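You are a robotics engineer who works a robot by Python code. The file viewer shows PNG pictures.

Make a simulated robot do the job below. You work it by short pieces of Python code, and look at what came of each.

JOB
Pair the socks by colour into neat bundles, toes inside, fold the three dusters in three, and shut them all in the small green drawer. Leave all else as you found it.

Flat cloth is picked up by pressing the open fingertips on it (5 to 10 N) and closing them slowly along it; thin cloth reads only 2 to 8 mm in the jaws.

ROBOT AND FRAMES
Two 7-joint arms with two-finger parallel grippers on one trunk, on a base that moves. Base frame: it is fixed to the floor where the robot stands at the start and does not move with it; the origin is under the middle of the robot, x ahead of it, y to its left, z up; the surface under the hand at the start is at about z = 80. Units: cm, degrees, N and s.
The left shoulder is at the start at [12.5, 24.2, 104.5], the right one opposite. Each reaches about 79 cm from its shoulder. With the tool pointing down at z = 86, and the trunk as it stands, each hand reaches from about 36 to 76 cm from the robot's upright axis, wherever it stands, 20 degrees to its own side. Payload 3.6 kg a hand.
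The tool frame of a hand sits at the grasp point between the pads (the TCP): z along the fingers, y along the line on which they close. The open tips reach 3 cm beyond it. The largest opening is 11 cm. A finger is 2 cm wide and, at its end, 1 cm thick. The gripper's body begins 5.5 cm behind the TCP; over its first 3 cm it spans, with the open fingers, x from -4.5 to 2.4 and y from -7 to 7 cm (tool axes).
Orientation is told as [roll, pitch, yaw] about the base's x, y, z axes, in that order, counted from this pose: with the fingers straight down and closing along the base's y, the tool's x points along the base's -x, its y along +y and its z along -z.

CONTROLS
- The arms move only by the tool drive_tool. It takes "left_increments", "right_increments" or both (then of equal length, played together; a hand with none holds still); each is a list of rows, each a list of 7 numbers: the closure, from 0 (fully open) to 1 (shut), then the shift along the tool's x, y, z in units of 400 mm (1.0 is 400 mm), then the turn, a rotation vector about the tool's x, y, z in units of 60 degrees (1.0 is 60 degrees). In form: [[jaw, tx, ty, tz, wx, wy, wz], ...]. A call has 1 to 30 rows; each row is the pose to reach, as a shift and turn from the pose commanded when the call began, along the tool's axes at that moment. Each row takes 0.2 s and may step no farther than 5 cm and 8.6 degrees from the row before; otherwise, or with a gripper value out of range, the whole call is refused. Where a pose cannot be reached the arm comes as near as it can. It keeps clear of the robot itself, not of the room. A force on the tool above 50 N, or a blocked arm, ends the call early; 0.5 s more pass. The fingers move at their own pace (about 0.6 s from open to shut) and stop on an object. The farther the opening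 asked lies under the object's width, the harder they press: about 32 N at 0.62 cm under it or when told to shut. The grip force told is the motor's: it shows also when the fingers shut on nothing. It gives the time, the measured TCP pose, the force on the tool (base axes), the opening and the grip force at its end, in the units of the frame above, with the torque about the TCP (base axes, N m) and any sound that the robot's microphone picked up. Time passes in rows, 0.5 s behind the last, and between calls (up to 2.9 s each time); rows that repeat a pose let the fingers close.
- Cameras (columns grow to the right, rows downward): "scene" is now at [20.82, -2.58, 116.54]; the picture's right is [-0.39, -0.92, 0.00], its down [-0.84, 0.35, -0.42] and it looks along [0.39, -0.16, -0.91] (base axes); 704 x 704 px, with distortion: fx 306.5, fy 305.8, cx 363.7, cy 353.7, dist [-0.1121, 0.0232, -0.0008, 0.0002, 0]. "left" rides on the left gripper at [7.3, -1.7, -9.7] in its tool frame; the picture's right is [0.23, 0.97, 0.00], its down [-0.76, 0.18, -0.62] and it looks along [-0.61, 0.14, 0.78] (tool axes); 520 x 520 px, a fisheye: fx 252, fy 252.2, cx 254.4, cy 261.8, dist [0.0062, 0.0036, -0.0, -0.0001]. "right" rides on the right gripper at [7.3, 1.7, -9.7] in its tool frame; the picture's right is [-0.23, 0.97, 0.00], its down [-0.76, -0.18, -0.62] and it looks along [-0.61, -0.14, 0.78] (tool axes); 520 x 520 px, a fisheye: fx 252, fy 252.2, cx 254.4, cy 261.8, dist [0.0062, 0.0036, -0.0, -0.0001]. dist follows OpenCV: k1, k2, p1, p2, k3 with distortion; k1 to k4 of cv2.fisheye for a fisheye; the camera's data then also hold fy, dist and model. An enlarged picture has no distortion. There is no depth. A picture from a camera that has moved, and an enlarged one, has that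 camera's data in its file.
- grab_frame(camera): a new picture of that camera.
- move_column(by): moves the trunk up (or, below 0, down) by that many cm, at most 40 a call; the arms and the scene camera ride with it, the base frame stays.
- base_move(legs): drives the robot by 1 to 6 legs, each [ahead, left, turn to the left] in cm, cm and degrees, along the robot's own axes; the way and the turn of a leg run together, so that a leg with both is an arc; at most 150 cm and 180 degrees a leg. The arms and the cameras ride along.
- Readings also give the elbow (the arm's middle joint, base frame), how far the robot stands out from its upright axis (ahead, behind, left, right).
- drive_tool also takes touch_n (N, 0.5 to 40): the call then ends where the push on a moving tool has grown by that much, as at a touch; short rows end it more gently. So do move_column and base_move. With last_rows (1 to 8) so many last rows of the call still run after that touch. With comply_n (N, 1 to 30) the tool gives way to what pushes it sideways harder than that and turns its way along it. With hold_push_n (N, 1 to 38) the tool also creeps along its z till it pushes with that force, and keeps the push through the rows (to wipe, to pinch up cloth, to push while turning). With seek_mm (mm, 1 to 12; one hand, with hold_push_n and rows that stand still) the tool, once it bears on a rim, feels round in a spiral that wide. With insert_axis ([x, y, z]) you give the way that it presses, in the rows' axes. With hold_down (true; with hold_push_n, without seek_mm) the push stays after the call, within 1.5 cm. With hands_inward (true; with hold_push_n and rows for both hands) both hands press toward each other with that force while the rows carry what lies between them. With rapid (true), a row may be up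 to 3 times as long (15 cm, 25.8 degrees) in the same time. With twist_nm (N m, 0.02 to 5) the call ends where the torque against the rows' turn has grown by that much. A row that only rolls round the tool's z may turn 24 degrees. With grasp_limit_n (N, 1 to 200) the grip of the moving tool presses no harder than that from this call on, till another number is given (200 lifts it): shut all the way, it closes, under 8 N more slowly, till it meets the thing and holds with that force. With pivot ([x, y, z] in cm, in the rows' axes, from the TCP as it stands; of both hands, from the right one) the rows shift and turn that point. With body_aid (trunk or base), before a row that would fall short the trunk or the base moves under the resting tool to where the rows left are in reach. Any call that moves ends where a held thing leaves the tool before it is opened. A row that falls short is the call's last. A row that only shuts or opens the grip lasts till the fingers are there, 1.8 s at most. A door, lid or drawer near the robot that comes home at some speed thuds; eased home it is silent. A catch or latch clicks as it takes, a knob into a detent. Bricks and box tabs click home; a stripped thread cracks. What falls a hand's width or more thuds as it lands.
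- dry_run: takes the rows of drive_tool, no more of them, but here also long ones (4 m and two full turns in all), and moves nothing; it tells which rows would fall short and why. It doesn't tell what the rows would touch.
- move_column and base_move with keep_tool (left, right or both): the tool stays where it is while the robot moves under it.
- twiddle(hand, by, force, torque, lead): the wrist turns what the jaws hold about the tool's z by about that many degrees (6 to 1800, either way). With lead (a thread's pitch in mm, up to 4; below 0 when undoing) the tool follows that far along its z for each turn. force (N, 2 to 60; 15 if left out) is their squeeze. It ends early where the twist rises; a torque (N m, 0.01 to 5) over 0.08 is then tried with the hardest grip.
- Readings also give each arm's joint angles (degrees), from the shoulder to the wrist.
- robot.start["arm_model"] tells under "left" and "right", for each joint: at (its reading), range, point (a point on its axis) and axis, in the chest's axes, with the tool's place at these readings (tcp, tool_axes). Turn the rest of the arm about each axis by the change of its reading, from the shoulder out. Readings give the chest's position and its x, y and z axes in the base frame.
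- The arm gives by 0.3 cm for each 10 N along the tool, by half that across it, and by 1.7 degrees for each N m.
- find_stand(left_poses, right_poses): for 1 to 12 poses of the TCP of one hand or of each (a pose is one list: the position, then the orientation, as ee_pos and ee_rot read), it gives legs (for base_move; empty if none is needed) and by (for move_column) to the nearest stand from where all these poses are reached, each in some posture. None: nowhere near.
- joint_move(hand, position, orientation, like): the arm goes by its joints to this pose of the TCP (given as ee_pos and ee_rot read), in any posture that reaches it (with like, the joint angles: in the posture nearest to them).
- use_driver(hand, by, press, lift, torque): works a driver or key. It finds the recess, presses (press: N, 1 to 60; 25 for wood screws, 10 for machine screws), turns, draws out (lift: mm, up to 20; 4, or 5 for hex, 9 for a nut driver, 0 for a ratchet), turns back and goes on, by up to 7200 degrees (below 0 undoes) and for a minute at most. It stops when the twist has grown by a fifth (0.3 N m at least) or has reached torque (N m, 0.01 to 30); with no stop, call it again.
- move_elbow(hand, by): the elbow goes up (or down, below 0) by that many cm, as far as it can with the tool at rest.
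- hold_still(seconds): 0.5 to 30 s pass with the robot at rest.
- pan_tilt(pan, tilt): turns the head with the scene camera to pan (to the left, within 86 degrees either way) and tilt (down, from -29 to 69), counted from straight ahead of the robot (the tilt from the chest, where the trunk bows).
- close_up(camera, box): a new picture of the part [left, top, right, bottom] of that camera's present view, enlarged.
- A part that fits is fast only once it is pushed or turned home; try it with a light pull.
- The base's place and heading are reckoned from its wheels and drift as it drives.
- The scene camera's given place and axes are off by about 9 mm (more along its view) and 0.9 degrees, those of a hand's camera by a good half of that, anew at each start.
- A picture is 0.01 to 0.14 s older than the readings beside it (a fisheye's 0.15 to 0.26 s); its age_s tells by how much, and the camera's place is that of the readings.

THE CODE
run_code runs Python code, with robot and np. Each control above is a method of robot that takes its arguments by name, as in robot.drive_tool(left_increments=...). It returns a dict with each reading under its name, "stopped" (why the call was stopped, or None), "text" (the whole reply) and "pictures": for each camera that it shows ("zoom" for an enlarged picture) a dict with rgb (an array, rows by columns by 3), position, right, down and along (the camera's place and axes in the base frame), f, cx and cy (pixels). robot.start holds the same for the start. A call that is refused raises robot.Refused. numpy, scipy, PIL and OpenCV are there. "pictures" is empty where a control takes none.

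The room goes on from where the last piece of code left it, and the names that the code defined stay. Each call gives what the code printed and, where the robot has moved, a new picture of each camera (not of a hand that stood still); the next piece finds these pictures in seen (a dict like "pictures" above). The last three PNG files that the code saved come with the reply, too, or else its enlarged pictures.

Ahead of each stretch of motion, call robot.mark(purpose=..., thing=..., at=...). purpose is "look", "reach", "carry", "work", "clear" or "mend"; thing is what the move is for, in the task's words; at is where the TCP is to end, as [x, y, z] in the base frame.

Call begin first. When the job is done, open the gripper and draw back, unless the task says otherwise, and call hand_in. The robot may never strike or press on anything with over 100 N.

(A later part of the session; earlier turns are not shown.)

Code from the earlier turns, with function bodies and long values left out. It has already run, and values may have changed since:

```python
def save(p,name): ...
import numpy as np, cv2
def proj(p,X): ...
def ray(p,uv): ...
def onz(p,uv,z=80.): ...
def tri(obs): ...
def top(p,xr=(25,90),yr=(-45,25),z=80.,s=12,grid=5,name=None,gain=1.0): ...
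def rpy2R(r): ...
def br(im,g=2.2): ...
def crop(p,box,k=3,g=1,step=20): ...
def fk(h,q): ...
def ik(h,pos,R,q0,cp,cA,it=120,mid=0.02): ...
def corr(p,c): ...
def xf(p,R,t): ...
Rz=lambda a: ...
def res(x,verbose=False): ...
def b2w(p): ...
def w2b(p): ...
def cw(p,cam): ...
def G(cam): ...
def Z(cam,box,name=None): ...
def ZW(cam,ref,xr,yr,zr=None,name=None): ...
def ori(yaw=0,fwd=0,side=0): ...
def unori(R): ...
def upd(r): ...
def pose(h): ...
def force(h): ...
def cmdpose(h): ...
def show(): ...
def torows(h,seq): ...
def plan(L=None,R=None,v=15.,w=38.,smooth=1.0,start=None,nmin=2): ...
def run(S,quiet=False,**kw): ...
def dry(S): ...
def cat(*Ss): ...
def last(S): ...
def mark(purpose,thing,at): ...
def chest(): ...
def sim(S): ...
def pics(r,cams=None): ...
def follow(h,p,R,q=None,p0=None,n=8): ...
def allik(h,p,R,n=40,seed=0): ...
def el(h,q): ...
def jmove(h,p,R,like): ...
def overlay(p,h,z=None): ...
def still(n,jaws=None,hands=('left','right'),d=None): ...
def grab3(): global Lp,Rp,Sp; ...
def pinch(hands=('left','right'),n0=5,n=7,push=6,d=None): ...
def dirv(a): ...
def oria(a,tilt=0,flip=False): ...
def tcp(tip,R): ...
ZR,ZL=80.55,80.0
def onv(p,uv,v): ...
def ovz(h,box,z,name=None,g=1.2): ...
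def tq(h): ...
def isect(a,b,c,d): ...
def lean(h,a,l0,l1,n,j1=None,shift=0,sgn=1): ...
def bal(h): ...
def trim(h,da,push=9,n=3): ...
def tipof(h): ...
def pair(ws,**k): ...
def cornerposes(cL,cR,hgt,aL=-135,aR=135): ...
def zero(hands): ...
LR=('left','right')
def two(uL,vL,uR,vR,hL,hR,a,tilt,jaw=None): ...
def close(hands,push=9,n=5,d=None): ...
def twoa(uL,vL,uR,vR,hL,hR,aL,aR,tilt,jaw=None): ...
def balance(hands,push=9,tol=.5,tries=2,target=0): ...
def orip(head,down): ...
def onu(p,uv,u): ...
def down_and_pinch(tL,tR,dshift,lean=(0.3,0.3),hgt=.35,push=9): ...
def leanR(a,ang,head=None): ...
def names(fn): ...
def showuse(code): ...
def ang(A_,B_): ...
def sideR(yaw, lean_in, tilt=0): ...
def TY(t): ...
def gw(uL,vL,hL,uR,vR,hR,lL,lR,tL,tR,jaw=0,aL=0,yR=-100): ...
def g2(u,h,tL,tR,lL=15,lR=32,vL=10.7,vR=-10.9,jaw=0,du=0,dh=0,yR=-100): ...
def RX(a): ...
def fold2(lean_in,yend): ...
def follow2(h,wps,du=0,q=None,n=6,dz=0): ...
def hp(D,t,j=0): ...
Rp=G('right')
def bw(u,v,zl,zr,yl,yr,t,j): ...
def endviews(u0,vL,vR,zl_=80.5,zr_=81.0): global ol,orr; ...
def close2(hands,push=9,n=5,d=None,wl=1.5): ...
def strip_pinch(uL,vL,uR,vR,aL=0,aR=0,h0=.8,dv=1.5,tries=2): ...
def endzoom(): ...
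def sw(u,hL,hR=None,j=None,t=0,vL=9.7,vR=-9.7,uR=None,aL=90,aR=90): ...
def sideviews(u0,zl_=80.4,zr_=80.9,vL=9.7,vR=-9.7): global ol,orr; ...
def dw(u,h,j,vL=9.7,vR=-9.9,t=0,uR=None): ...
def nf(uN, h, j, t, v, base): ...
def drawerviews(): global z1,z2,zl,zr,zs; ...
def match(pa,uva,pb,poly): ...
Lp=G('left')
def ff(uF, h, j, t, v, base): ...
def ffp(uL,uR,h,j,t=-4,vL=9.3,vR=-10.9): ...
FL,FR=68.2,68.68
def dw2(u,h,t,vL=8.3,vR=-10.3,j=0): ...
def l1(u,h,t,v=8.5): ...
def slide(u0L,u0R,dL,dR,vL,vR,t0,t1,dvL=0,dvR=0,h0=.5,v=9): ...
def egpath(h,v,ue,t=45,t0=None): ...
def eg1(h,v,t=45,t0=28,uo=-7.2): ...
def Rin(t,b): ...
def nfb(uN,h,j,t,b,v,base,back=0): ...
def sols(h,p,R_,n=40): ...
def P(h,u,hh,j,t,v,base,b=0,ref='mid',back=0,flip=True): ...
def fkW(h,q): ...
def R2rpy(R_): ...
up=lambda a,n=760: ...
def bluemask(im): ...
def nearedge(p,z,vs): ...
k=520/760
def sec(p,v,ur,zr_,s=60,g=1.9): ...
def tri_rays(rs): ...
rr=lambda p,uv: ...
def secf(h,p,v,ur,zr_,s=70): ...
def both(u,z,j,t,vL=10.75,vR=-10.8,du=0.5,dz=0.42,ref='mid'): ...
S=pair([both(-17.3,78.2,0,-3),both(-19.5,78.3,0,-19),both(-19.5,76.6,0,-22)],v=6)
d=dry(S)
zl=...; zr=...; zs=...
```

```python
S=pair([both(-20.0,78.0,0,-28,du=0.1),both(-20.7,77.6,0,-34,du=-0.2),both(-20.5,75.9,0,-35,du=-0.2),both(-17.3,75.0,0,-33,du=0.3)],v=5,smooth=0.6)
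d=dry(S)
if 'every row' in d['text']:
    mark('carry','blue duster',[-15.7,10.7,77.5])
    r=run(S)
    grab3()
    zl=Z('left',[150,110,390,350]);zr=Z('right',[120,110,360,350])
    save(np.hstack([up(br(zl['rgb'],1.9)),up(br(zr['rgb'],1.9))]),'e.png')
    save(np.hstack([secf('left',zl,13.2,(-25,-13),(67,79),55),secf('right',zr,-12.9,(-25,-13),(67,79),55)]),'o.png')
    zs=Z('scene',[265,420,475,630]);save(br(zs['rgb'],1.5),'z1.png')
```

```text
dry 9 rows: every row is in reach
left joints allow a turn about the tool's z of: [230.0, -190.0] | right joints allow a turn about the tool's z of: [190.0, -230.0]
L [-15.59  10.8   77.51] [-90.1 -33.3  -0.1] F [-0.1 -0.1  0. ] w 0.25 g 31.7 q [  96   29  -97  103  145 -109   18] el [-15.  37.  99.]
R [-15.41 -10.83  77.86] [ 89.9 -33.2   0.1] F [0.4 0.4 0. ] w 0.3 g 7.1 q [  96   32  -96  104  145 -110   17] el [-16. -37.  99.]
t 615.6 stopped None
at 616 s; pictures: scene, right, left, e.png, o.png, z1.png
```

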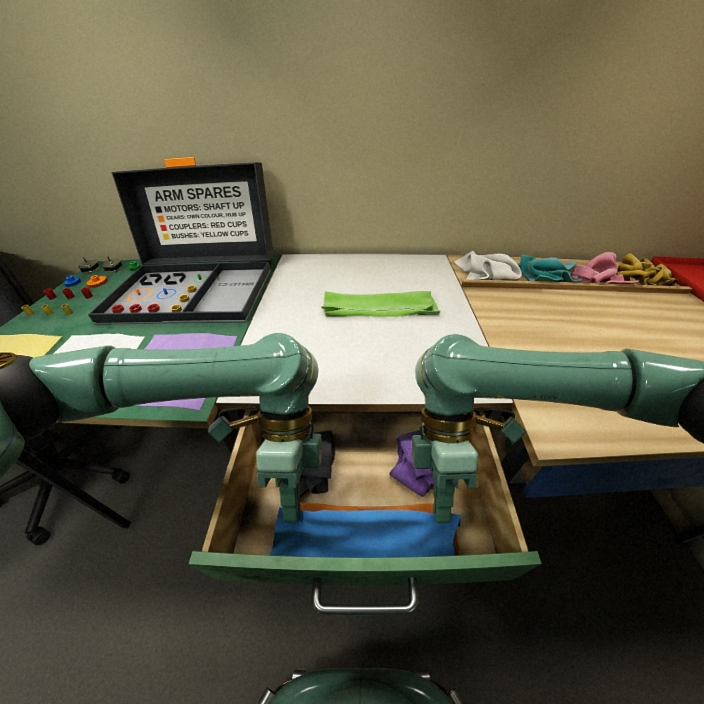

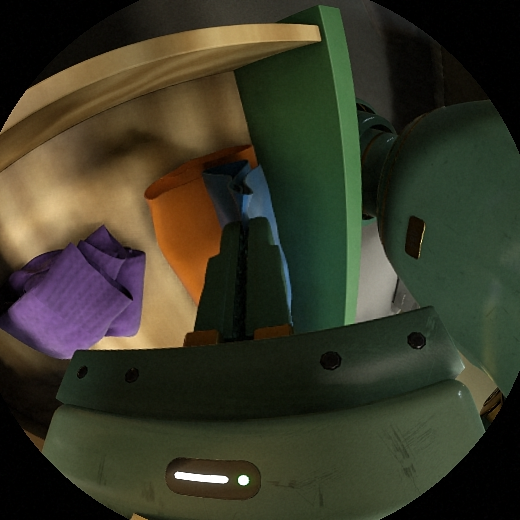

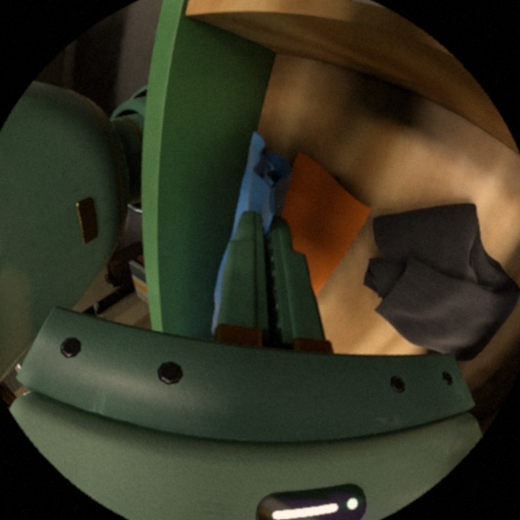

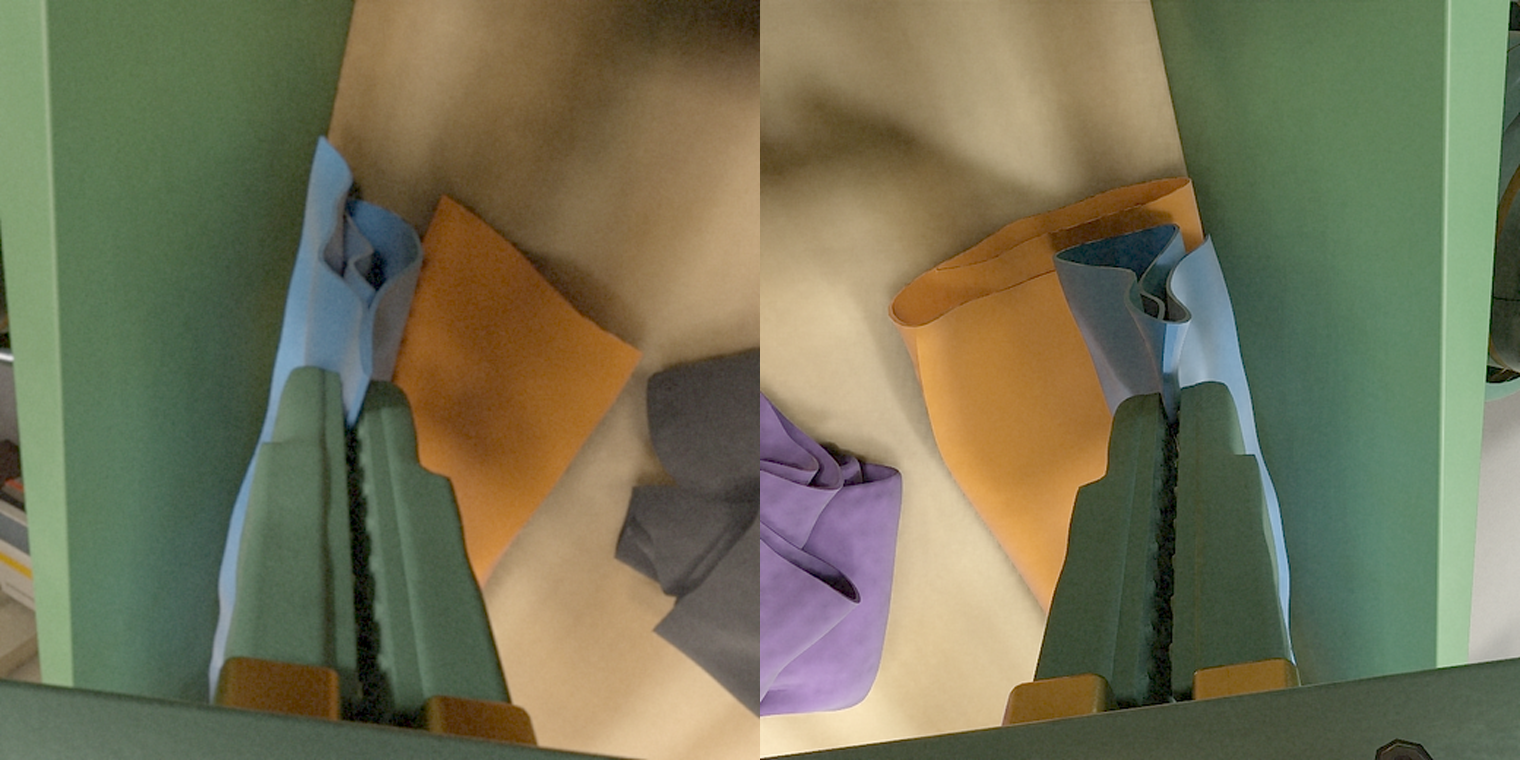

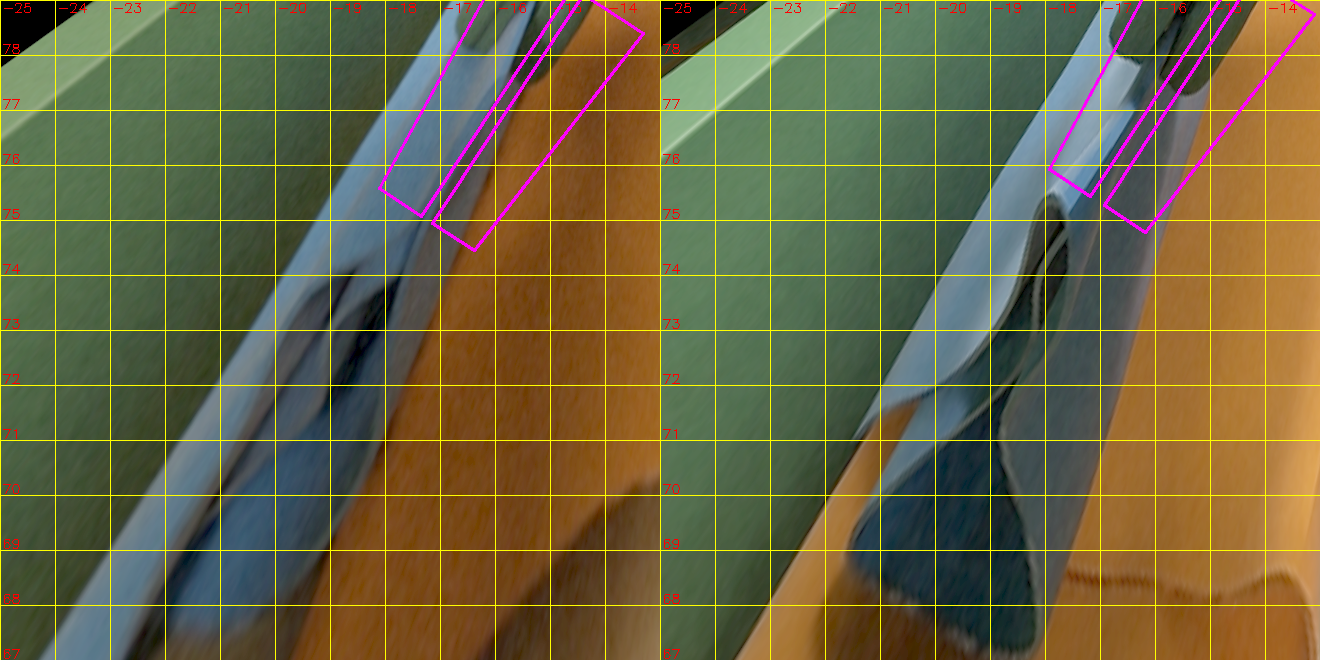

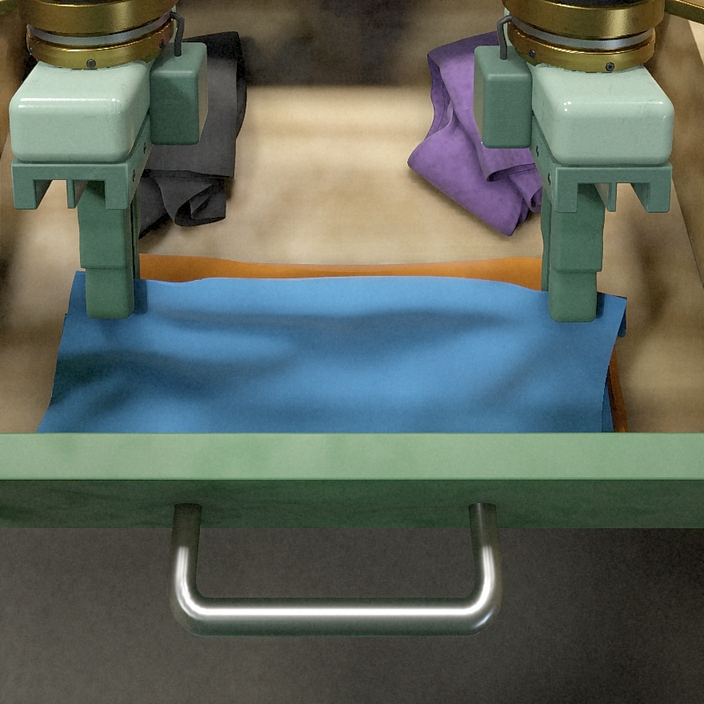

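```python
S=pair([both(-15.0,74.2,0,-31,du=0.6),both(-13.5,72.6,0,-29,du=0.9),both(-13.8,71.3,0,-28,du=0.8)],v=4.5,smooth=0.6)
d=dry(S)
if 'every row' in d['text']:
    mark('carry','blue duster',[-12.4,10.7,74])
    r=run(S)
    grab3()
    zl=Z('left',[130,110,370,350]);zr=Z('right',[140,110,380,350])
    save(np.hstack([up(br(zl['rgb'],1.9)),up(br(zr['rgb'],1.9))]),'e.png')
    save(np.hstack([secf('left',zl,12.8,(-24,-10),(67,76),50),secf('right',zr,-13.2,(-24,-10),(67,76),50)]),'o.png')
    zs=Z('scene',[265,420,475,630]);save(br(zs['rgb'],1.5),'z1.png')
```

```text
dry 9 rows: every row is in reach
left joints allow a turn about the tool's z of: [220.0, -200.0] | right joints allow a turn about the tool's z of: [200.0, -220.0]
L [-12.41  10.81  73.92] [-89.7 -27.9  -0.2] F [0.1 0.1 0.4] w 0.25 g 32.1 q [  92   28  -96   97  136 -108   13] el [-15.  37.  97.]
R [-11.56 -10.8   74.39] [ 90.3 -28.1  -0.4] F [ 0.6 -0.4 -0.1] w 0.3 g 6.8 q [  93   29  -96   96  137 -110   12] el [-15. -36.  97.]
t 617.9 stopped None
at 618 s; pictures: scene, right, left, e.png, o.png, z1.png
```

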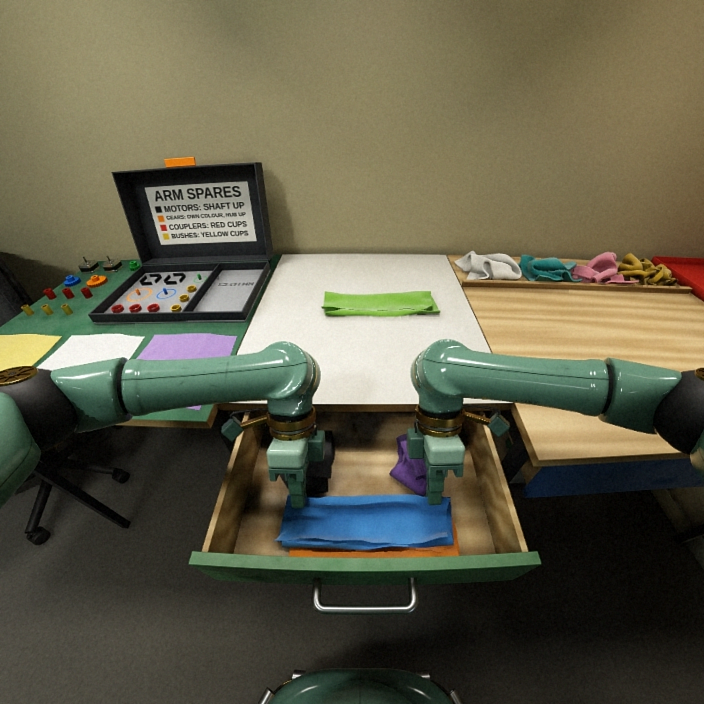

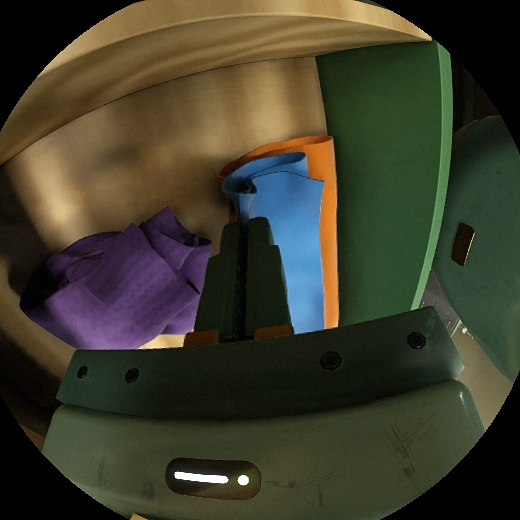

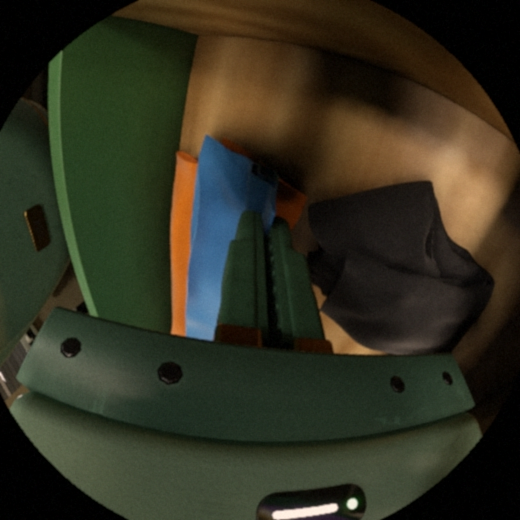

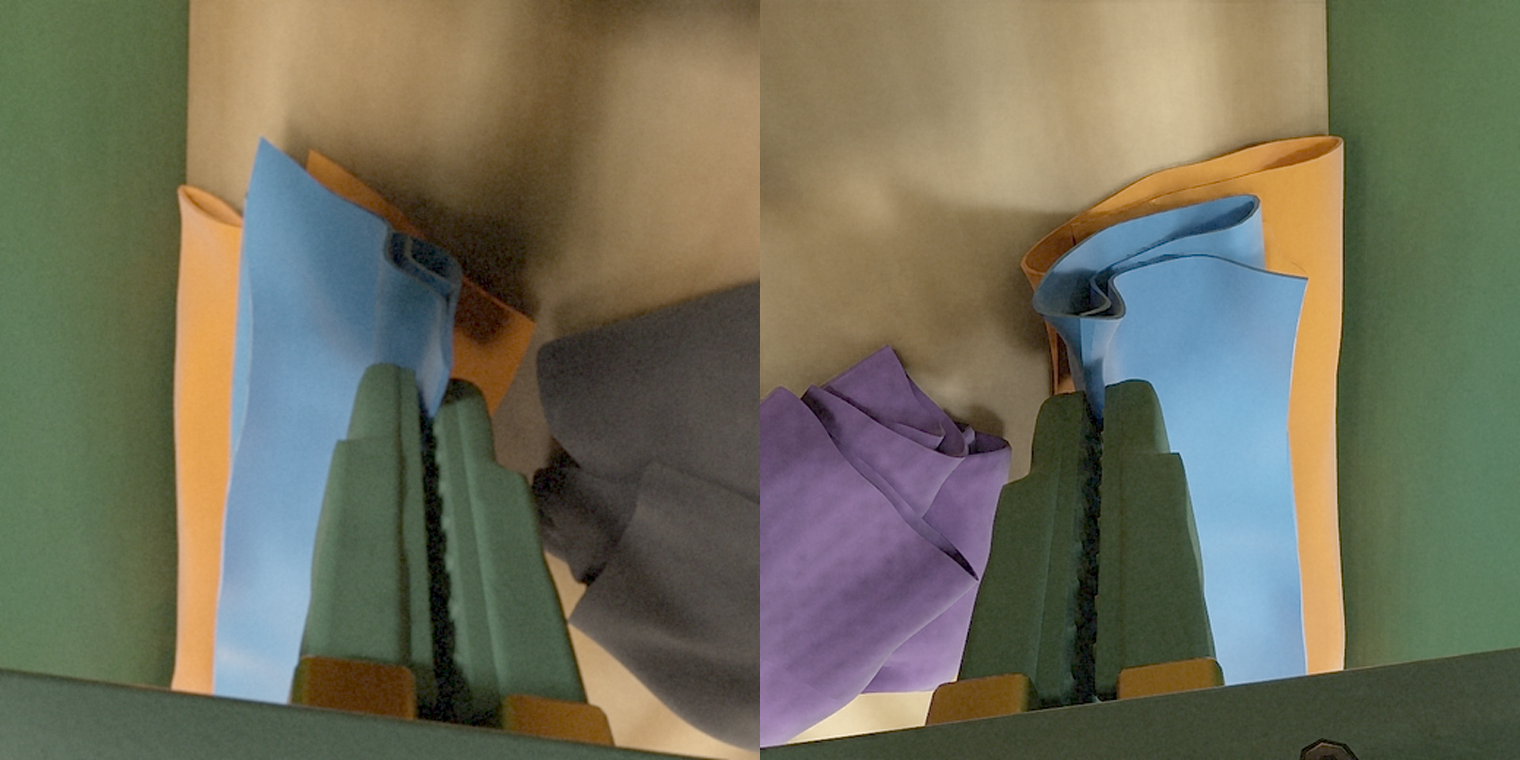

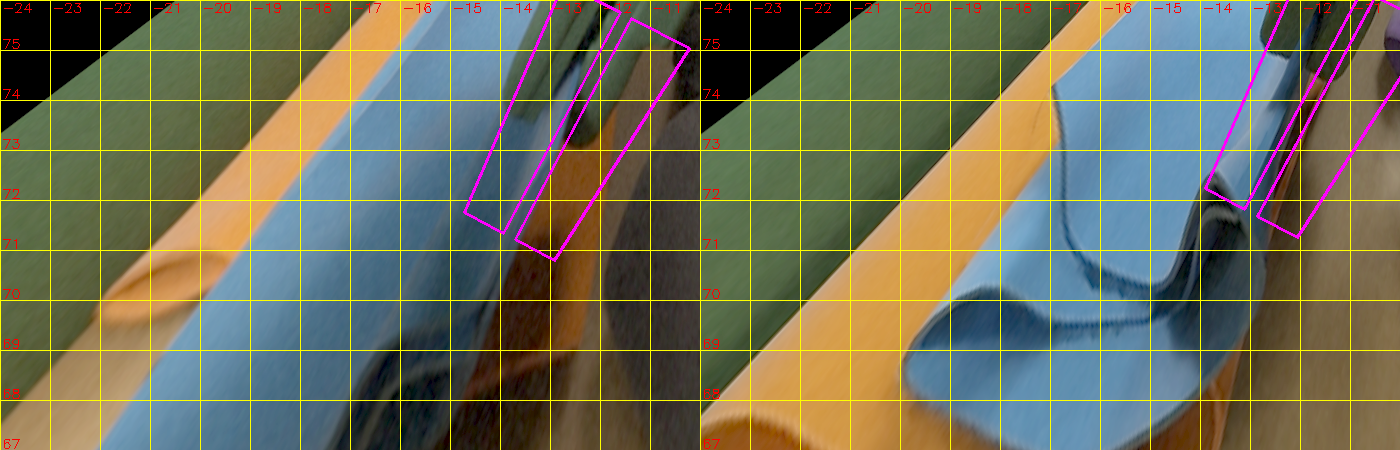

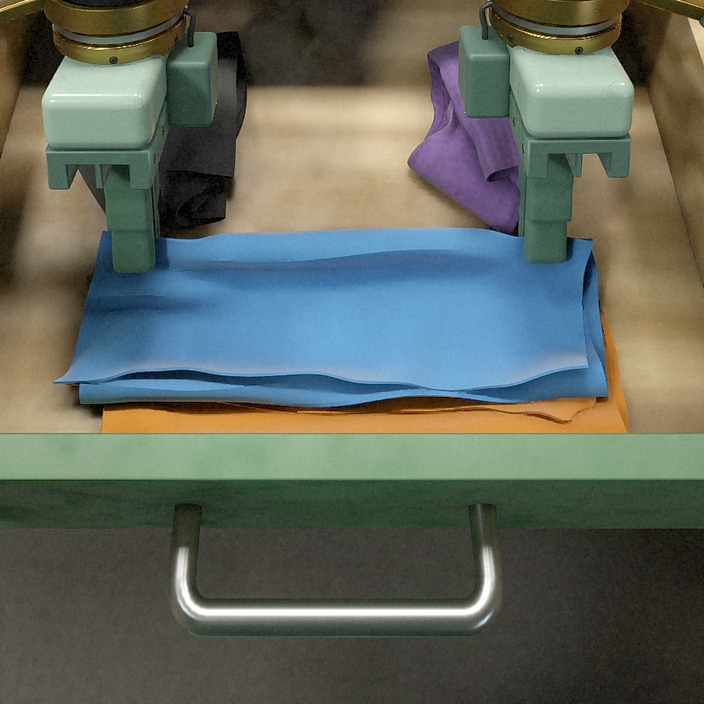

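```python
S=pair([both(-15.0,71.6,0,-33,du=0.5),both(-16.1,71.2,0,-35,du=0.4)],v=3,smooth=0.6)
d=dry(S)
if 'every row' in d['text']:
    mark('carry','blue duster',[-14.4,10.7,73.7])
    r=run(S)
    grab3()
    zl=Z('left',[130,110,370,350]);zr=Z('right',[140,110,380,350])
    save(np.hstack([up(br(zl['rgb'],1.9)),up(br(zr['rgb'],1.9))]),'e.png')
    zs=Z('scene',[265,420,475,630]);save(br(zs['rgb'],1.5),'z1.png')
```

```text
dry 6 rows: every row is in reach
left joints allow a turn about the tool's z of: [220.0, -190.0] | right joints allow a turn about the tool's z of: [190.0, -220.0]
L [-14.44  10.69  73.74] [-90.3 -34.8   0.1] F [ 0.2 -0.   0.4] w 0.25 g 32.0 q [  91   27  -97   96  142 -109   13] el [-15.  36.  96.]
R [-14.01 -10.81  74.09] [ 89.8 -34.7   0.3] F [ 0.5 -0.3 -0.1] w 0.3 g 6.3 q [  92   29  -97   96  143 -110   12] el [-16. -36.  97.]
t 619.4 stopped None
at 619 s; pictures: scene, right, left, e.png, z1.png
```

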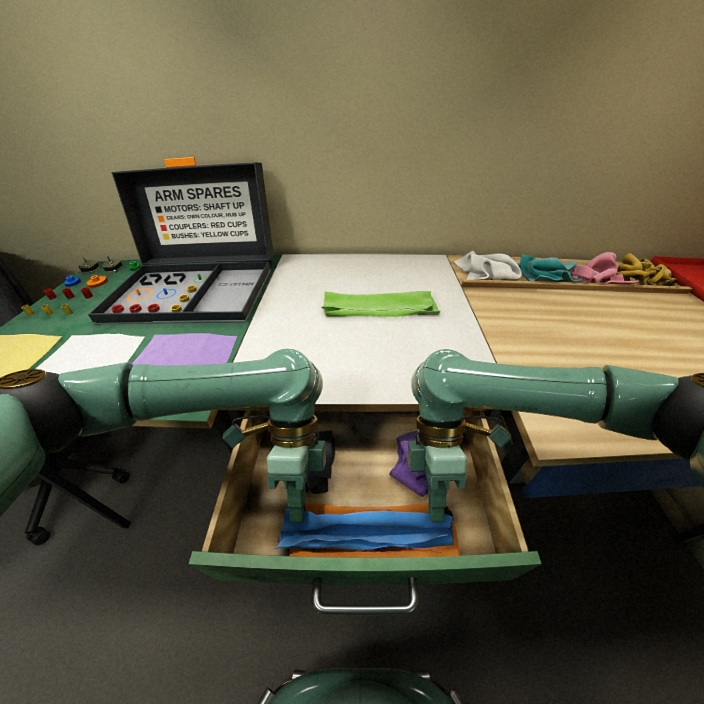

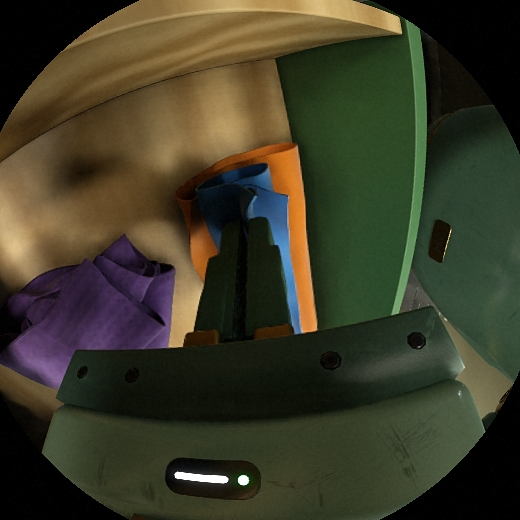

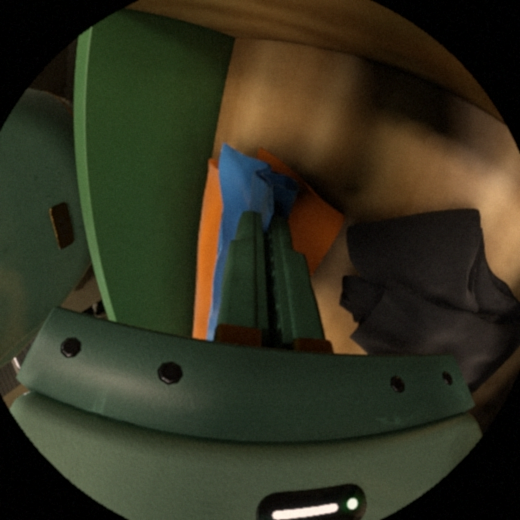

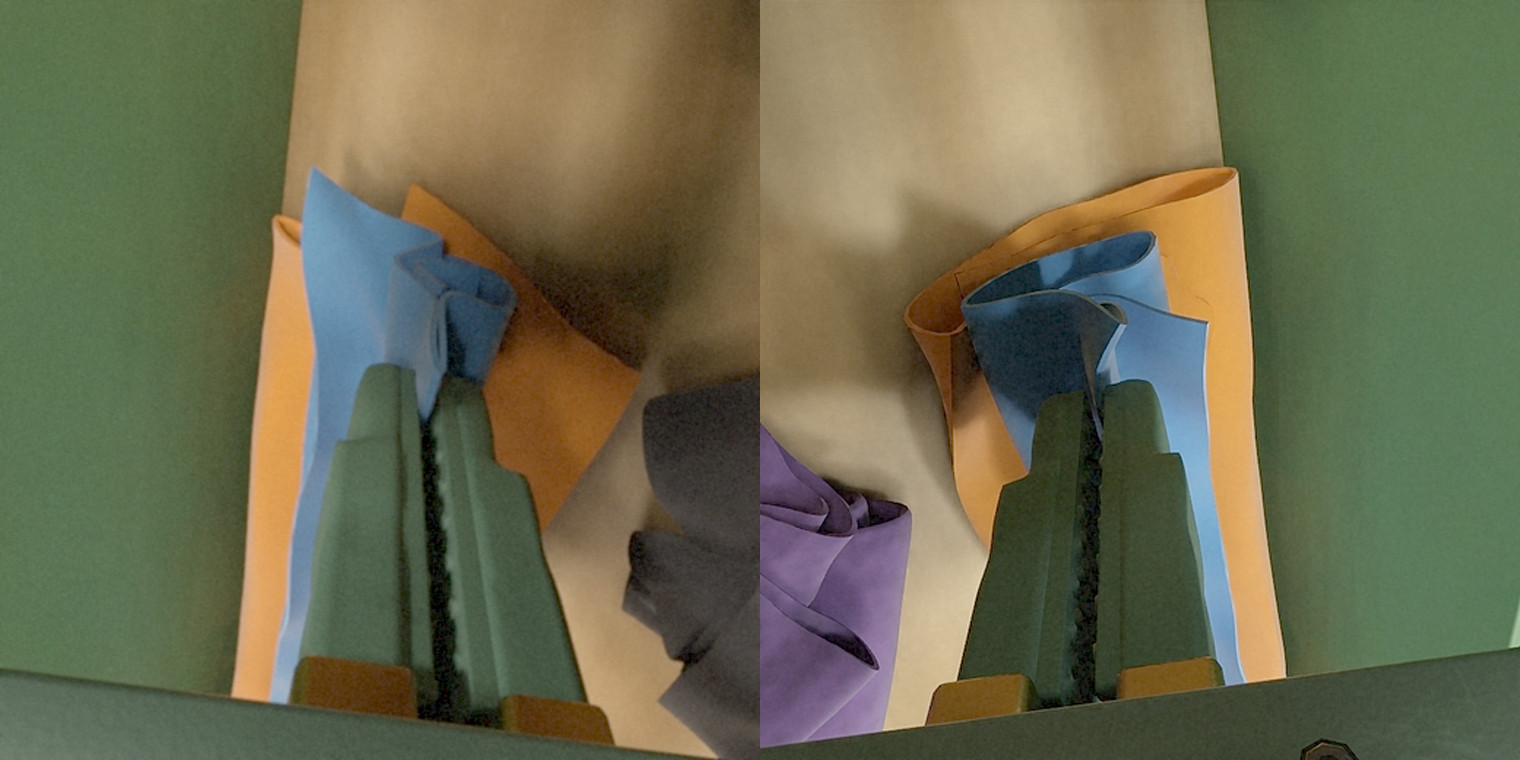

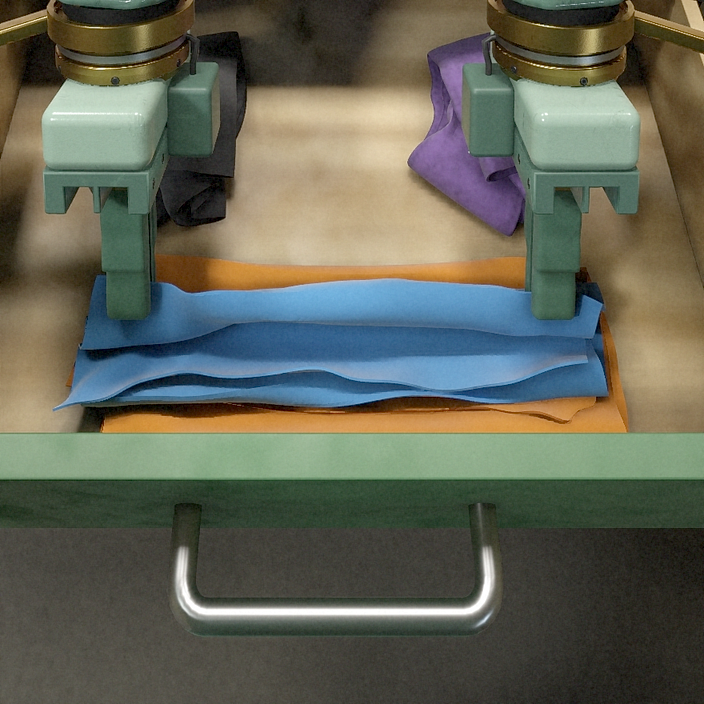

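```python
S=pair([both(-13.4,71.7,0,-29,du=0.7),both(-13.5,71.3,0,-28,du=0.7)],v=3,smooth=0.4)
mark('mend','blue duster',[-12.1,10.7,74])
r=run(S,quiet=True)
S0=pair([both(-13.7,71.6,1.6,-28,du=0.7,ref='near')],v=3,nmin=3)
S0=cat(S0,{h:[S0[h][-1]] for h in LR})
mark('clear','blue duster',[-12,10.7,80])
r=run(S0,quiet=True)
S1=pair([both(-13.0,72.8,1.6,-27,du=0.6,ref='near'),both(-12.5,77.5,1.6,-15,du=0.6,ref='near')],v=5,smooth=0.4)
r=run(S1)
grab3()
zl=Z('left',[130,70,370,310]);zr=Z('right',[140,70,380,310])
save(np.hstack([up(br(zl['rgb'],1.7)),up(br(zr['rgb'],1.7))]),'e.png')
zs=Z('scene',[265,420,475,630]);save(br(zs['rgb'],1.5),'z1.png')
```

```text
left joints allow a turn about the tool's z of: [220.0, -200.0] | right joints allow a turn about the tool's z of: [200.0, -220.0]
left joints allow a turn about the tool's z of: [220.0, -200.0] | right joints allow a turn about the tool's z of: [200.0, -220.0]
left joints allow a turn about the tool's z of: [230.0, -190.0] | right joints allow a turn about the tool's z of: [190.0, -230.0]
L [-10.89  10.85  80.14] [-89.8 -15.3  -0.4] F [-0.2  0.   0.4] w 1.55 g 0.0 q [ 101   31  -94  108  132 -107   21] el [-15.  38. 101.]
R [-10.28 -10.82  80.64] [ 89.8 -15.1   0.1] F [ 0.7 -0.6 -0.5] w 1.6 g 0.0 q [ 100   33  -92  108  133 -109   20] el [-15. -38. 101.]
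t 624.3 stopped None
at 624 s; pictures: scene, right, left, e.png, z1.png
```

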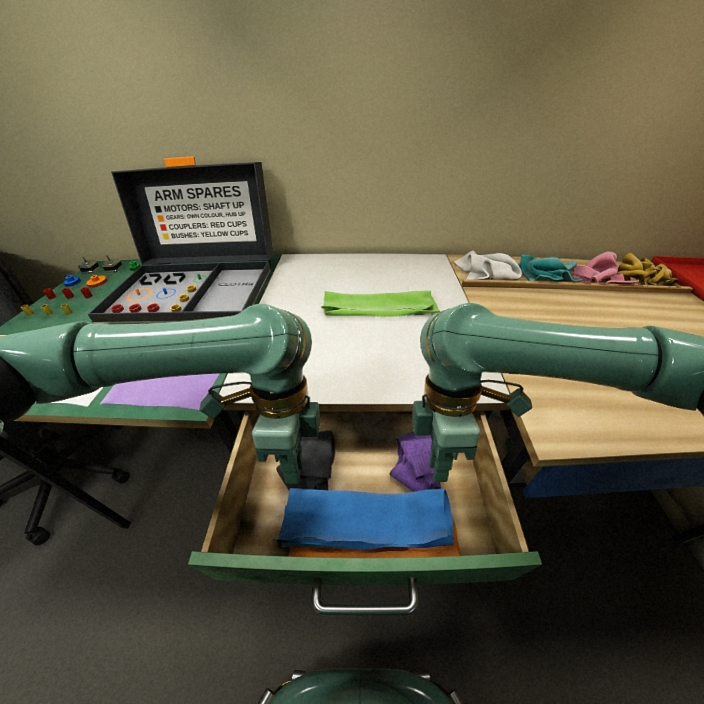

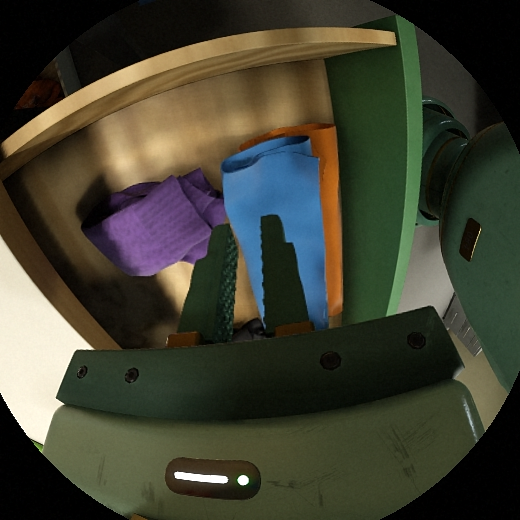

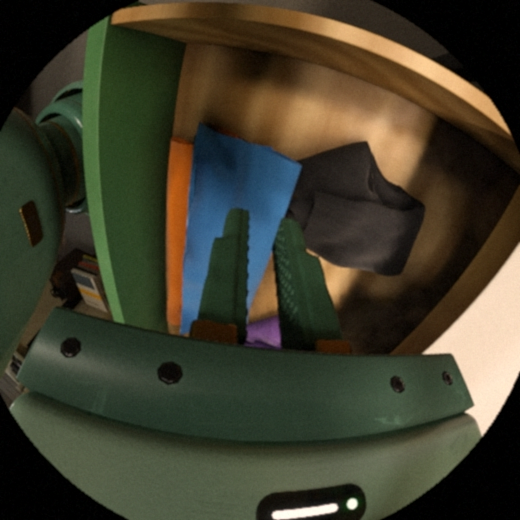

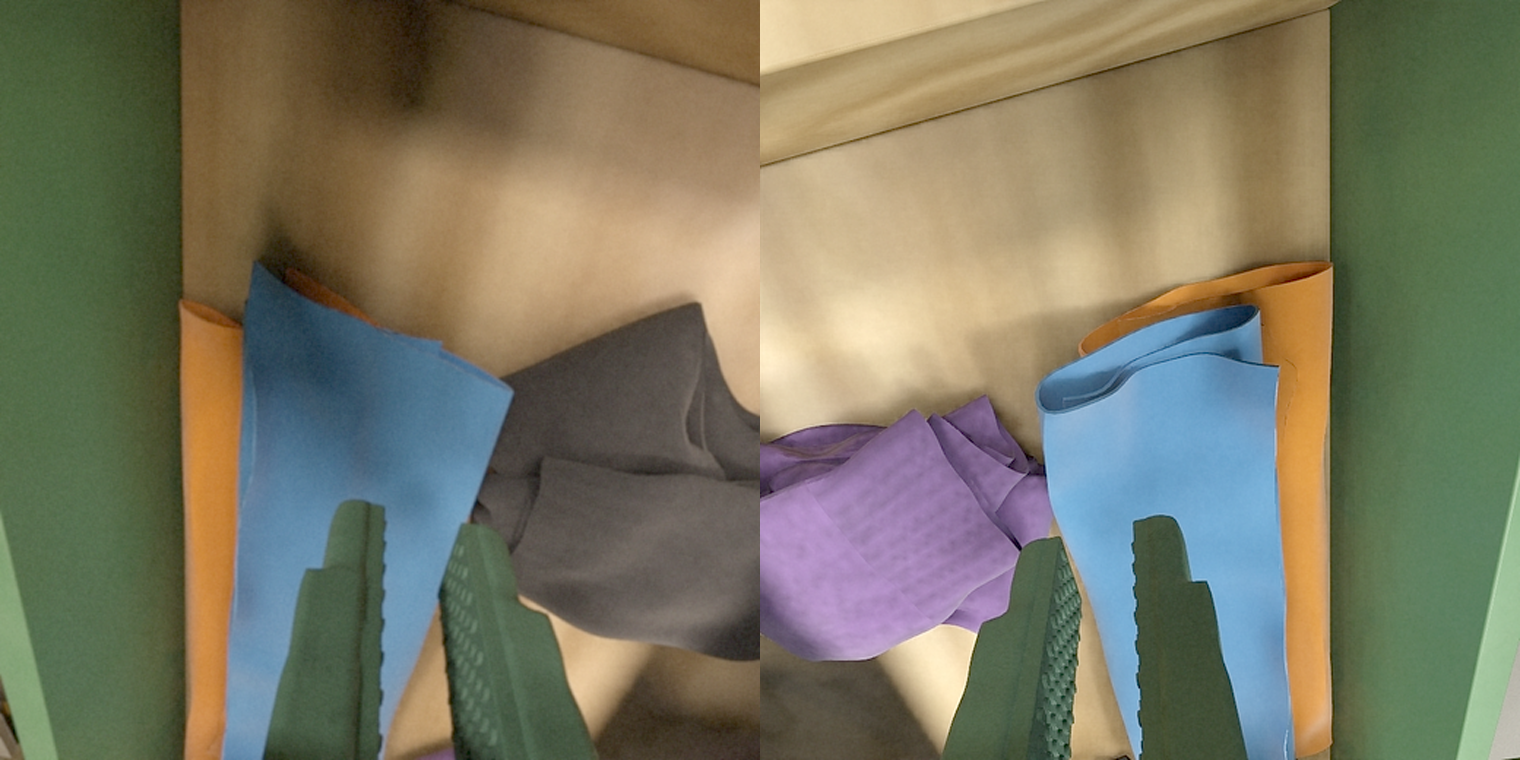

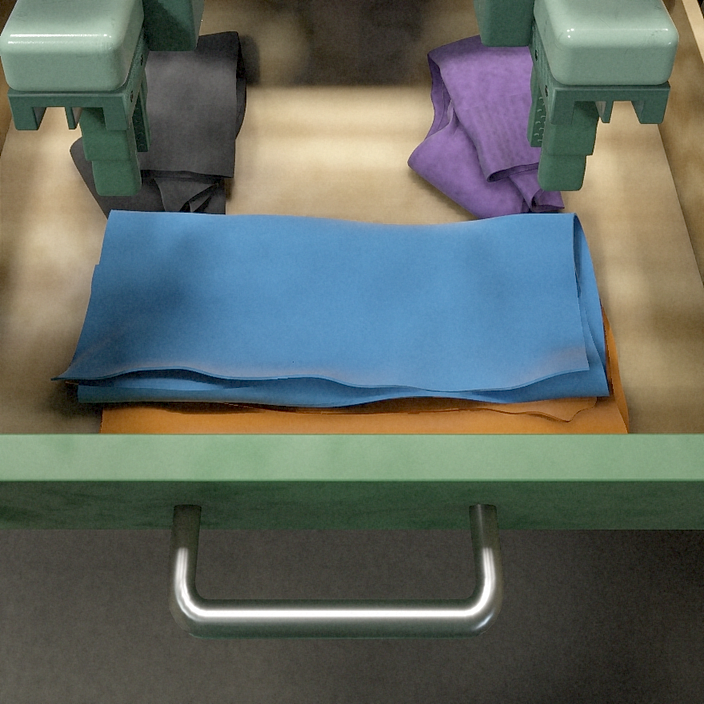

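```python
zs=Z('scene',[310,235,450,375]);top(zs,(20,39),(-21,13),81.0,s=30,grid=1,name='top.png',gain=1.2)
# width of the gripper body from the hand camera
q,R_=pose('right')
for px in ((76,351),(434,307),(464,372),(56,400)):
    d_=R_.T@ray(Rp,np.array([px],float))[0];o_=R_.T@(Rp['position']-q);t_=(2.4-o_[0])/d_[0];print(px,np.round(o_+d_*t_,2))
for t,b,u in ((44,0,29.8),(44,15,29.8),(47,15,29.8),(40,15,29.8)):
    Lw=[P('left',-7,6,0,10,10,ZL),P('left',12,6,0,32,8,ZL,b=b/2),P('left',u,3.5,0,t,6,ZL,b=b),P('left',u,0.8,0,t,6,ZL,b=b)]
    Rw_=[P('right',-7,6,0,10,-11,ZR),P('right',12,6,0,32,-12,ZR),P('right',u,3.5,0,t,-13.3,ZR,b=b/3),P('right',u,0.8,0,t,-13.3,ZR,b=b/3)]
    S=plan(L=Lw,R=Rw_,v=16);print(t,b,u);d=dry(S)
```

```text
(76, 351) [ 2.4  -5.05 -6.18]
(434, 307) [ 2.4   5.69 -6.15]
(464, 372) [ 2.4   5.61 -8.05]
(56, 400) [ 2.4  -5.03 -8.05]
44 0 29.8
dry 18 rows: left hand would fall short: row 17, 18 (row 17: the arm is stretched; short by 0.9 cm and 0.0 degrees; the last pose is in reach with the trunk moved by -15.0 cm; with body_aid the robot looks for a place from which the rows are in reach)
44 15 29.8
dry 18 rows: every row is in reach
47 15 29.8
dry 18 rows: every row is in reach
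40 15 29.8
dry 18 rows: left hand would fall short: row 17, 18 (row 17: the arm is stretched; short by 0.8 cm and 0.0 degrees; the last pose is in reach with the trunk moved by -15.0 cm; with body_aid the robot looks for a place from which the rows are in reach)
at 624 s; pictures: scene, top.png
```

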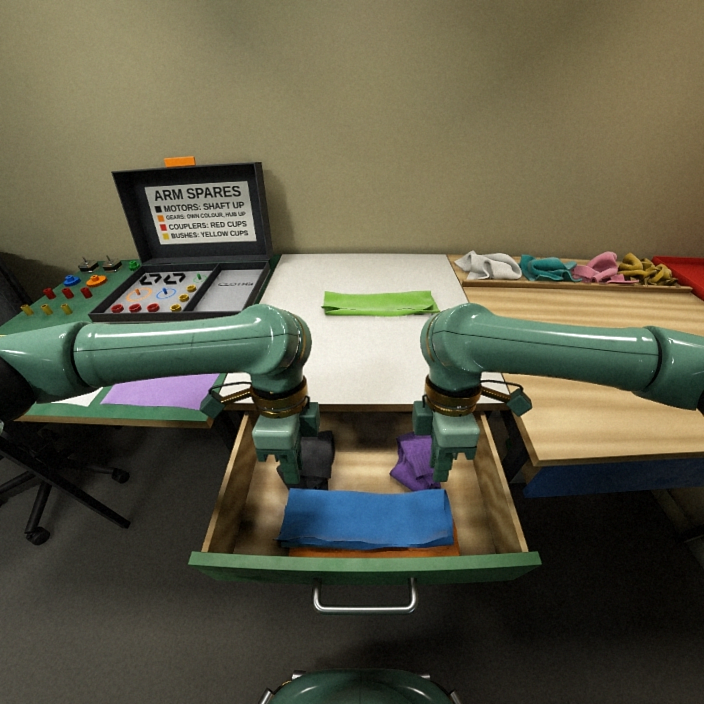

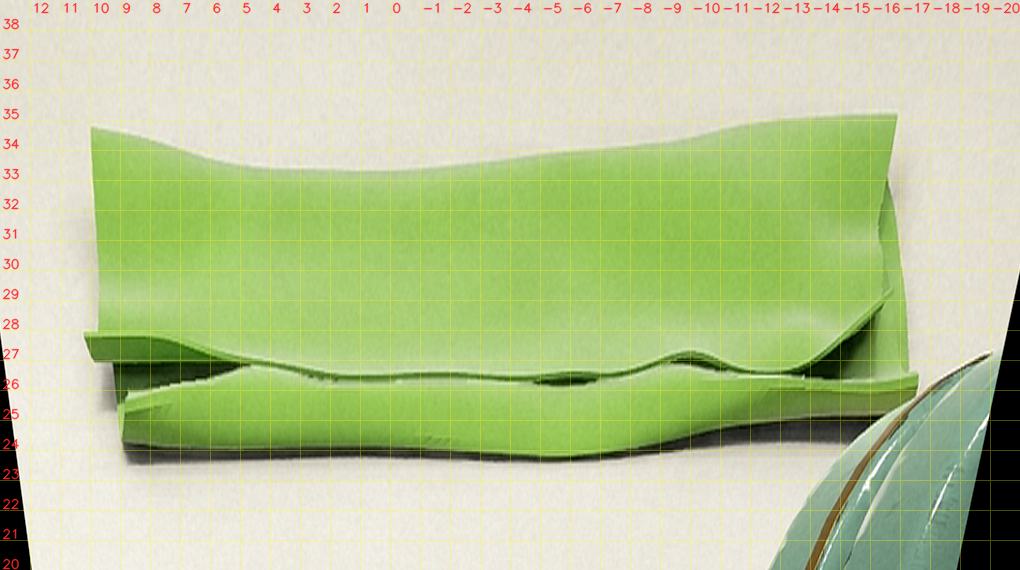

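```python
t=48
Lw=[P('left',-8,5.5,0.5,5,10.3,ZL),P('left',10,6.5,0,30,8.3,ZL,b=8),P('left',30.3,3.2,0,t,6.0,ZL,b=15)]
Rw_=[P('right',-7.5,5.5,0.5,5,-11,ZR),P('right',10,6.5,0,30,-12,ZR,b=2),P('right',30.6,3.2,0,t,-12.8,ZR,b=5)]
S=plan(L=Lw,R=Rw_,v=18)
d=dry(S)
print([np.round((p+3*R_[:,2])[[0,2]],1).tolist() for p,R_,j in S['left']])
if 'every row' in d['text']:
    mark('reach','green duster',Lw[-1][0])
    r=run(S)
    grab3()
    zl=Z('left',[130,70,370,310]);zr=Z('right',[140,70,380,310])
    save(np.hstack([up(br(zl['rgb'],1.3)),up(br(zr['rgb'],1.1))]),'e.png')
    save(np.hstack([top(Lp,(21,38),(-5,14),ZL+.8,s=32,grid=1,gain=1.2),top(Rp,(21,38),(-21,-2),ZR+.8,s=32,grid=1,gain=1.1)]),'o.png')
```

```text
dry 15 rows: every row is in reach
[[-11.3, 78.1], [-10.3, 80.3], [-8.8, 83.2], [-6.4, 85.1], [-2.9, 85.7], [1.0, 85.9], [4.8, 86.1], [8.6, 86.3], [12.3, 86.1], [15.9, 85.5], [19.5, 84.9], [23.1, 84.3], [26.7, 83.8], [29.3, 83.4], [30.3, 83.2]]
left joints allow a turn about the tool's z of: [120.0, -230.0] | right joints allow a turn about the tool's z of: [260.0, -130.0]
L [28.16  6.77 85.28] [-106.4   46.   -21.7] F [0.3 0.  0.7] w 0.0 g 23.2 q [ 95   1 -71  31  70 -46 -52] el [-12.  23.  99.]
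R [ 28.33 -12.89  85.85] [95.8 48.   7.8] F [ 0.9 -0.2  0.2] w 0.0 g 25.1 q [ 96  10 -75  41  64 -54 -39] el [-12. -26.  99.]
t 627.8 stopped None
at 628 s; pictures: scene, right, left, e.png, o.png
```

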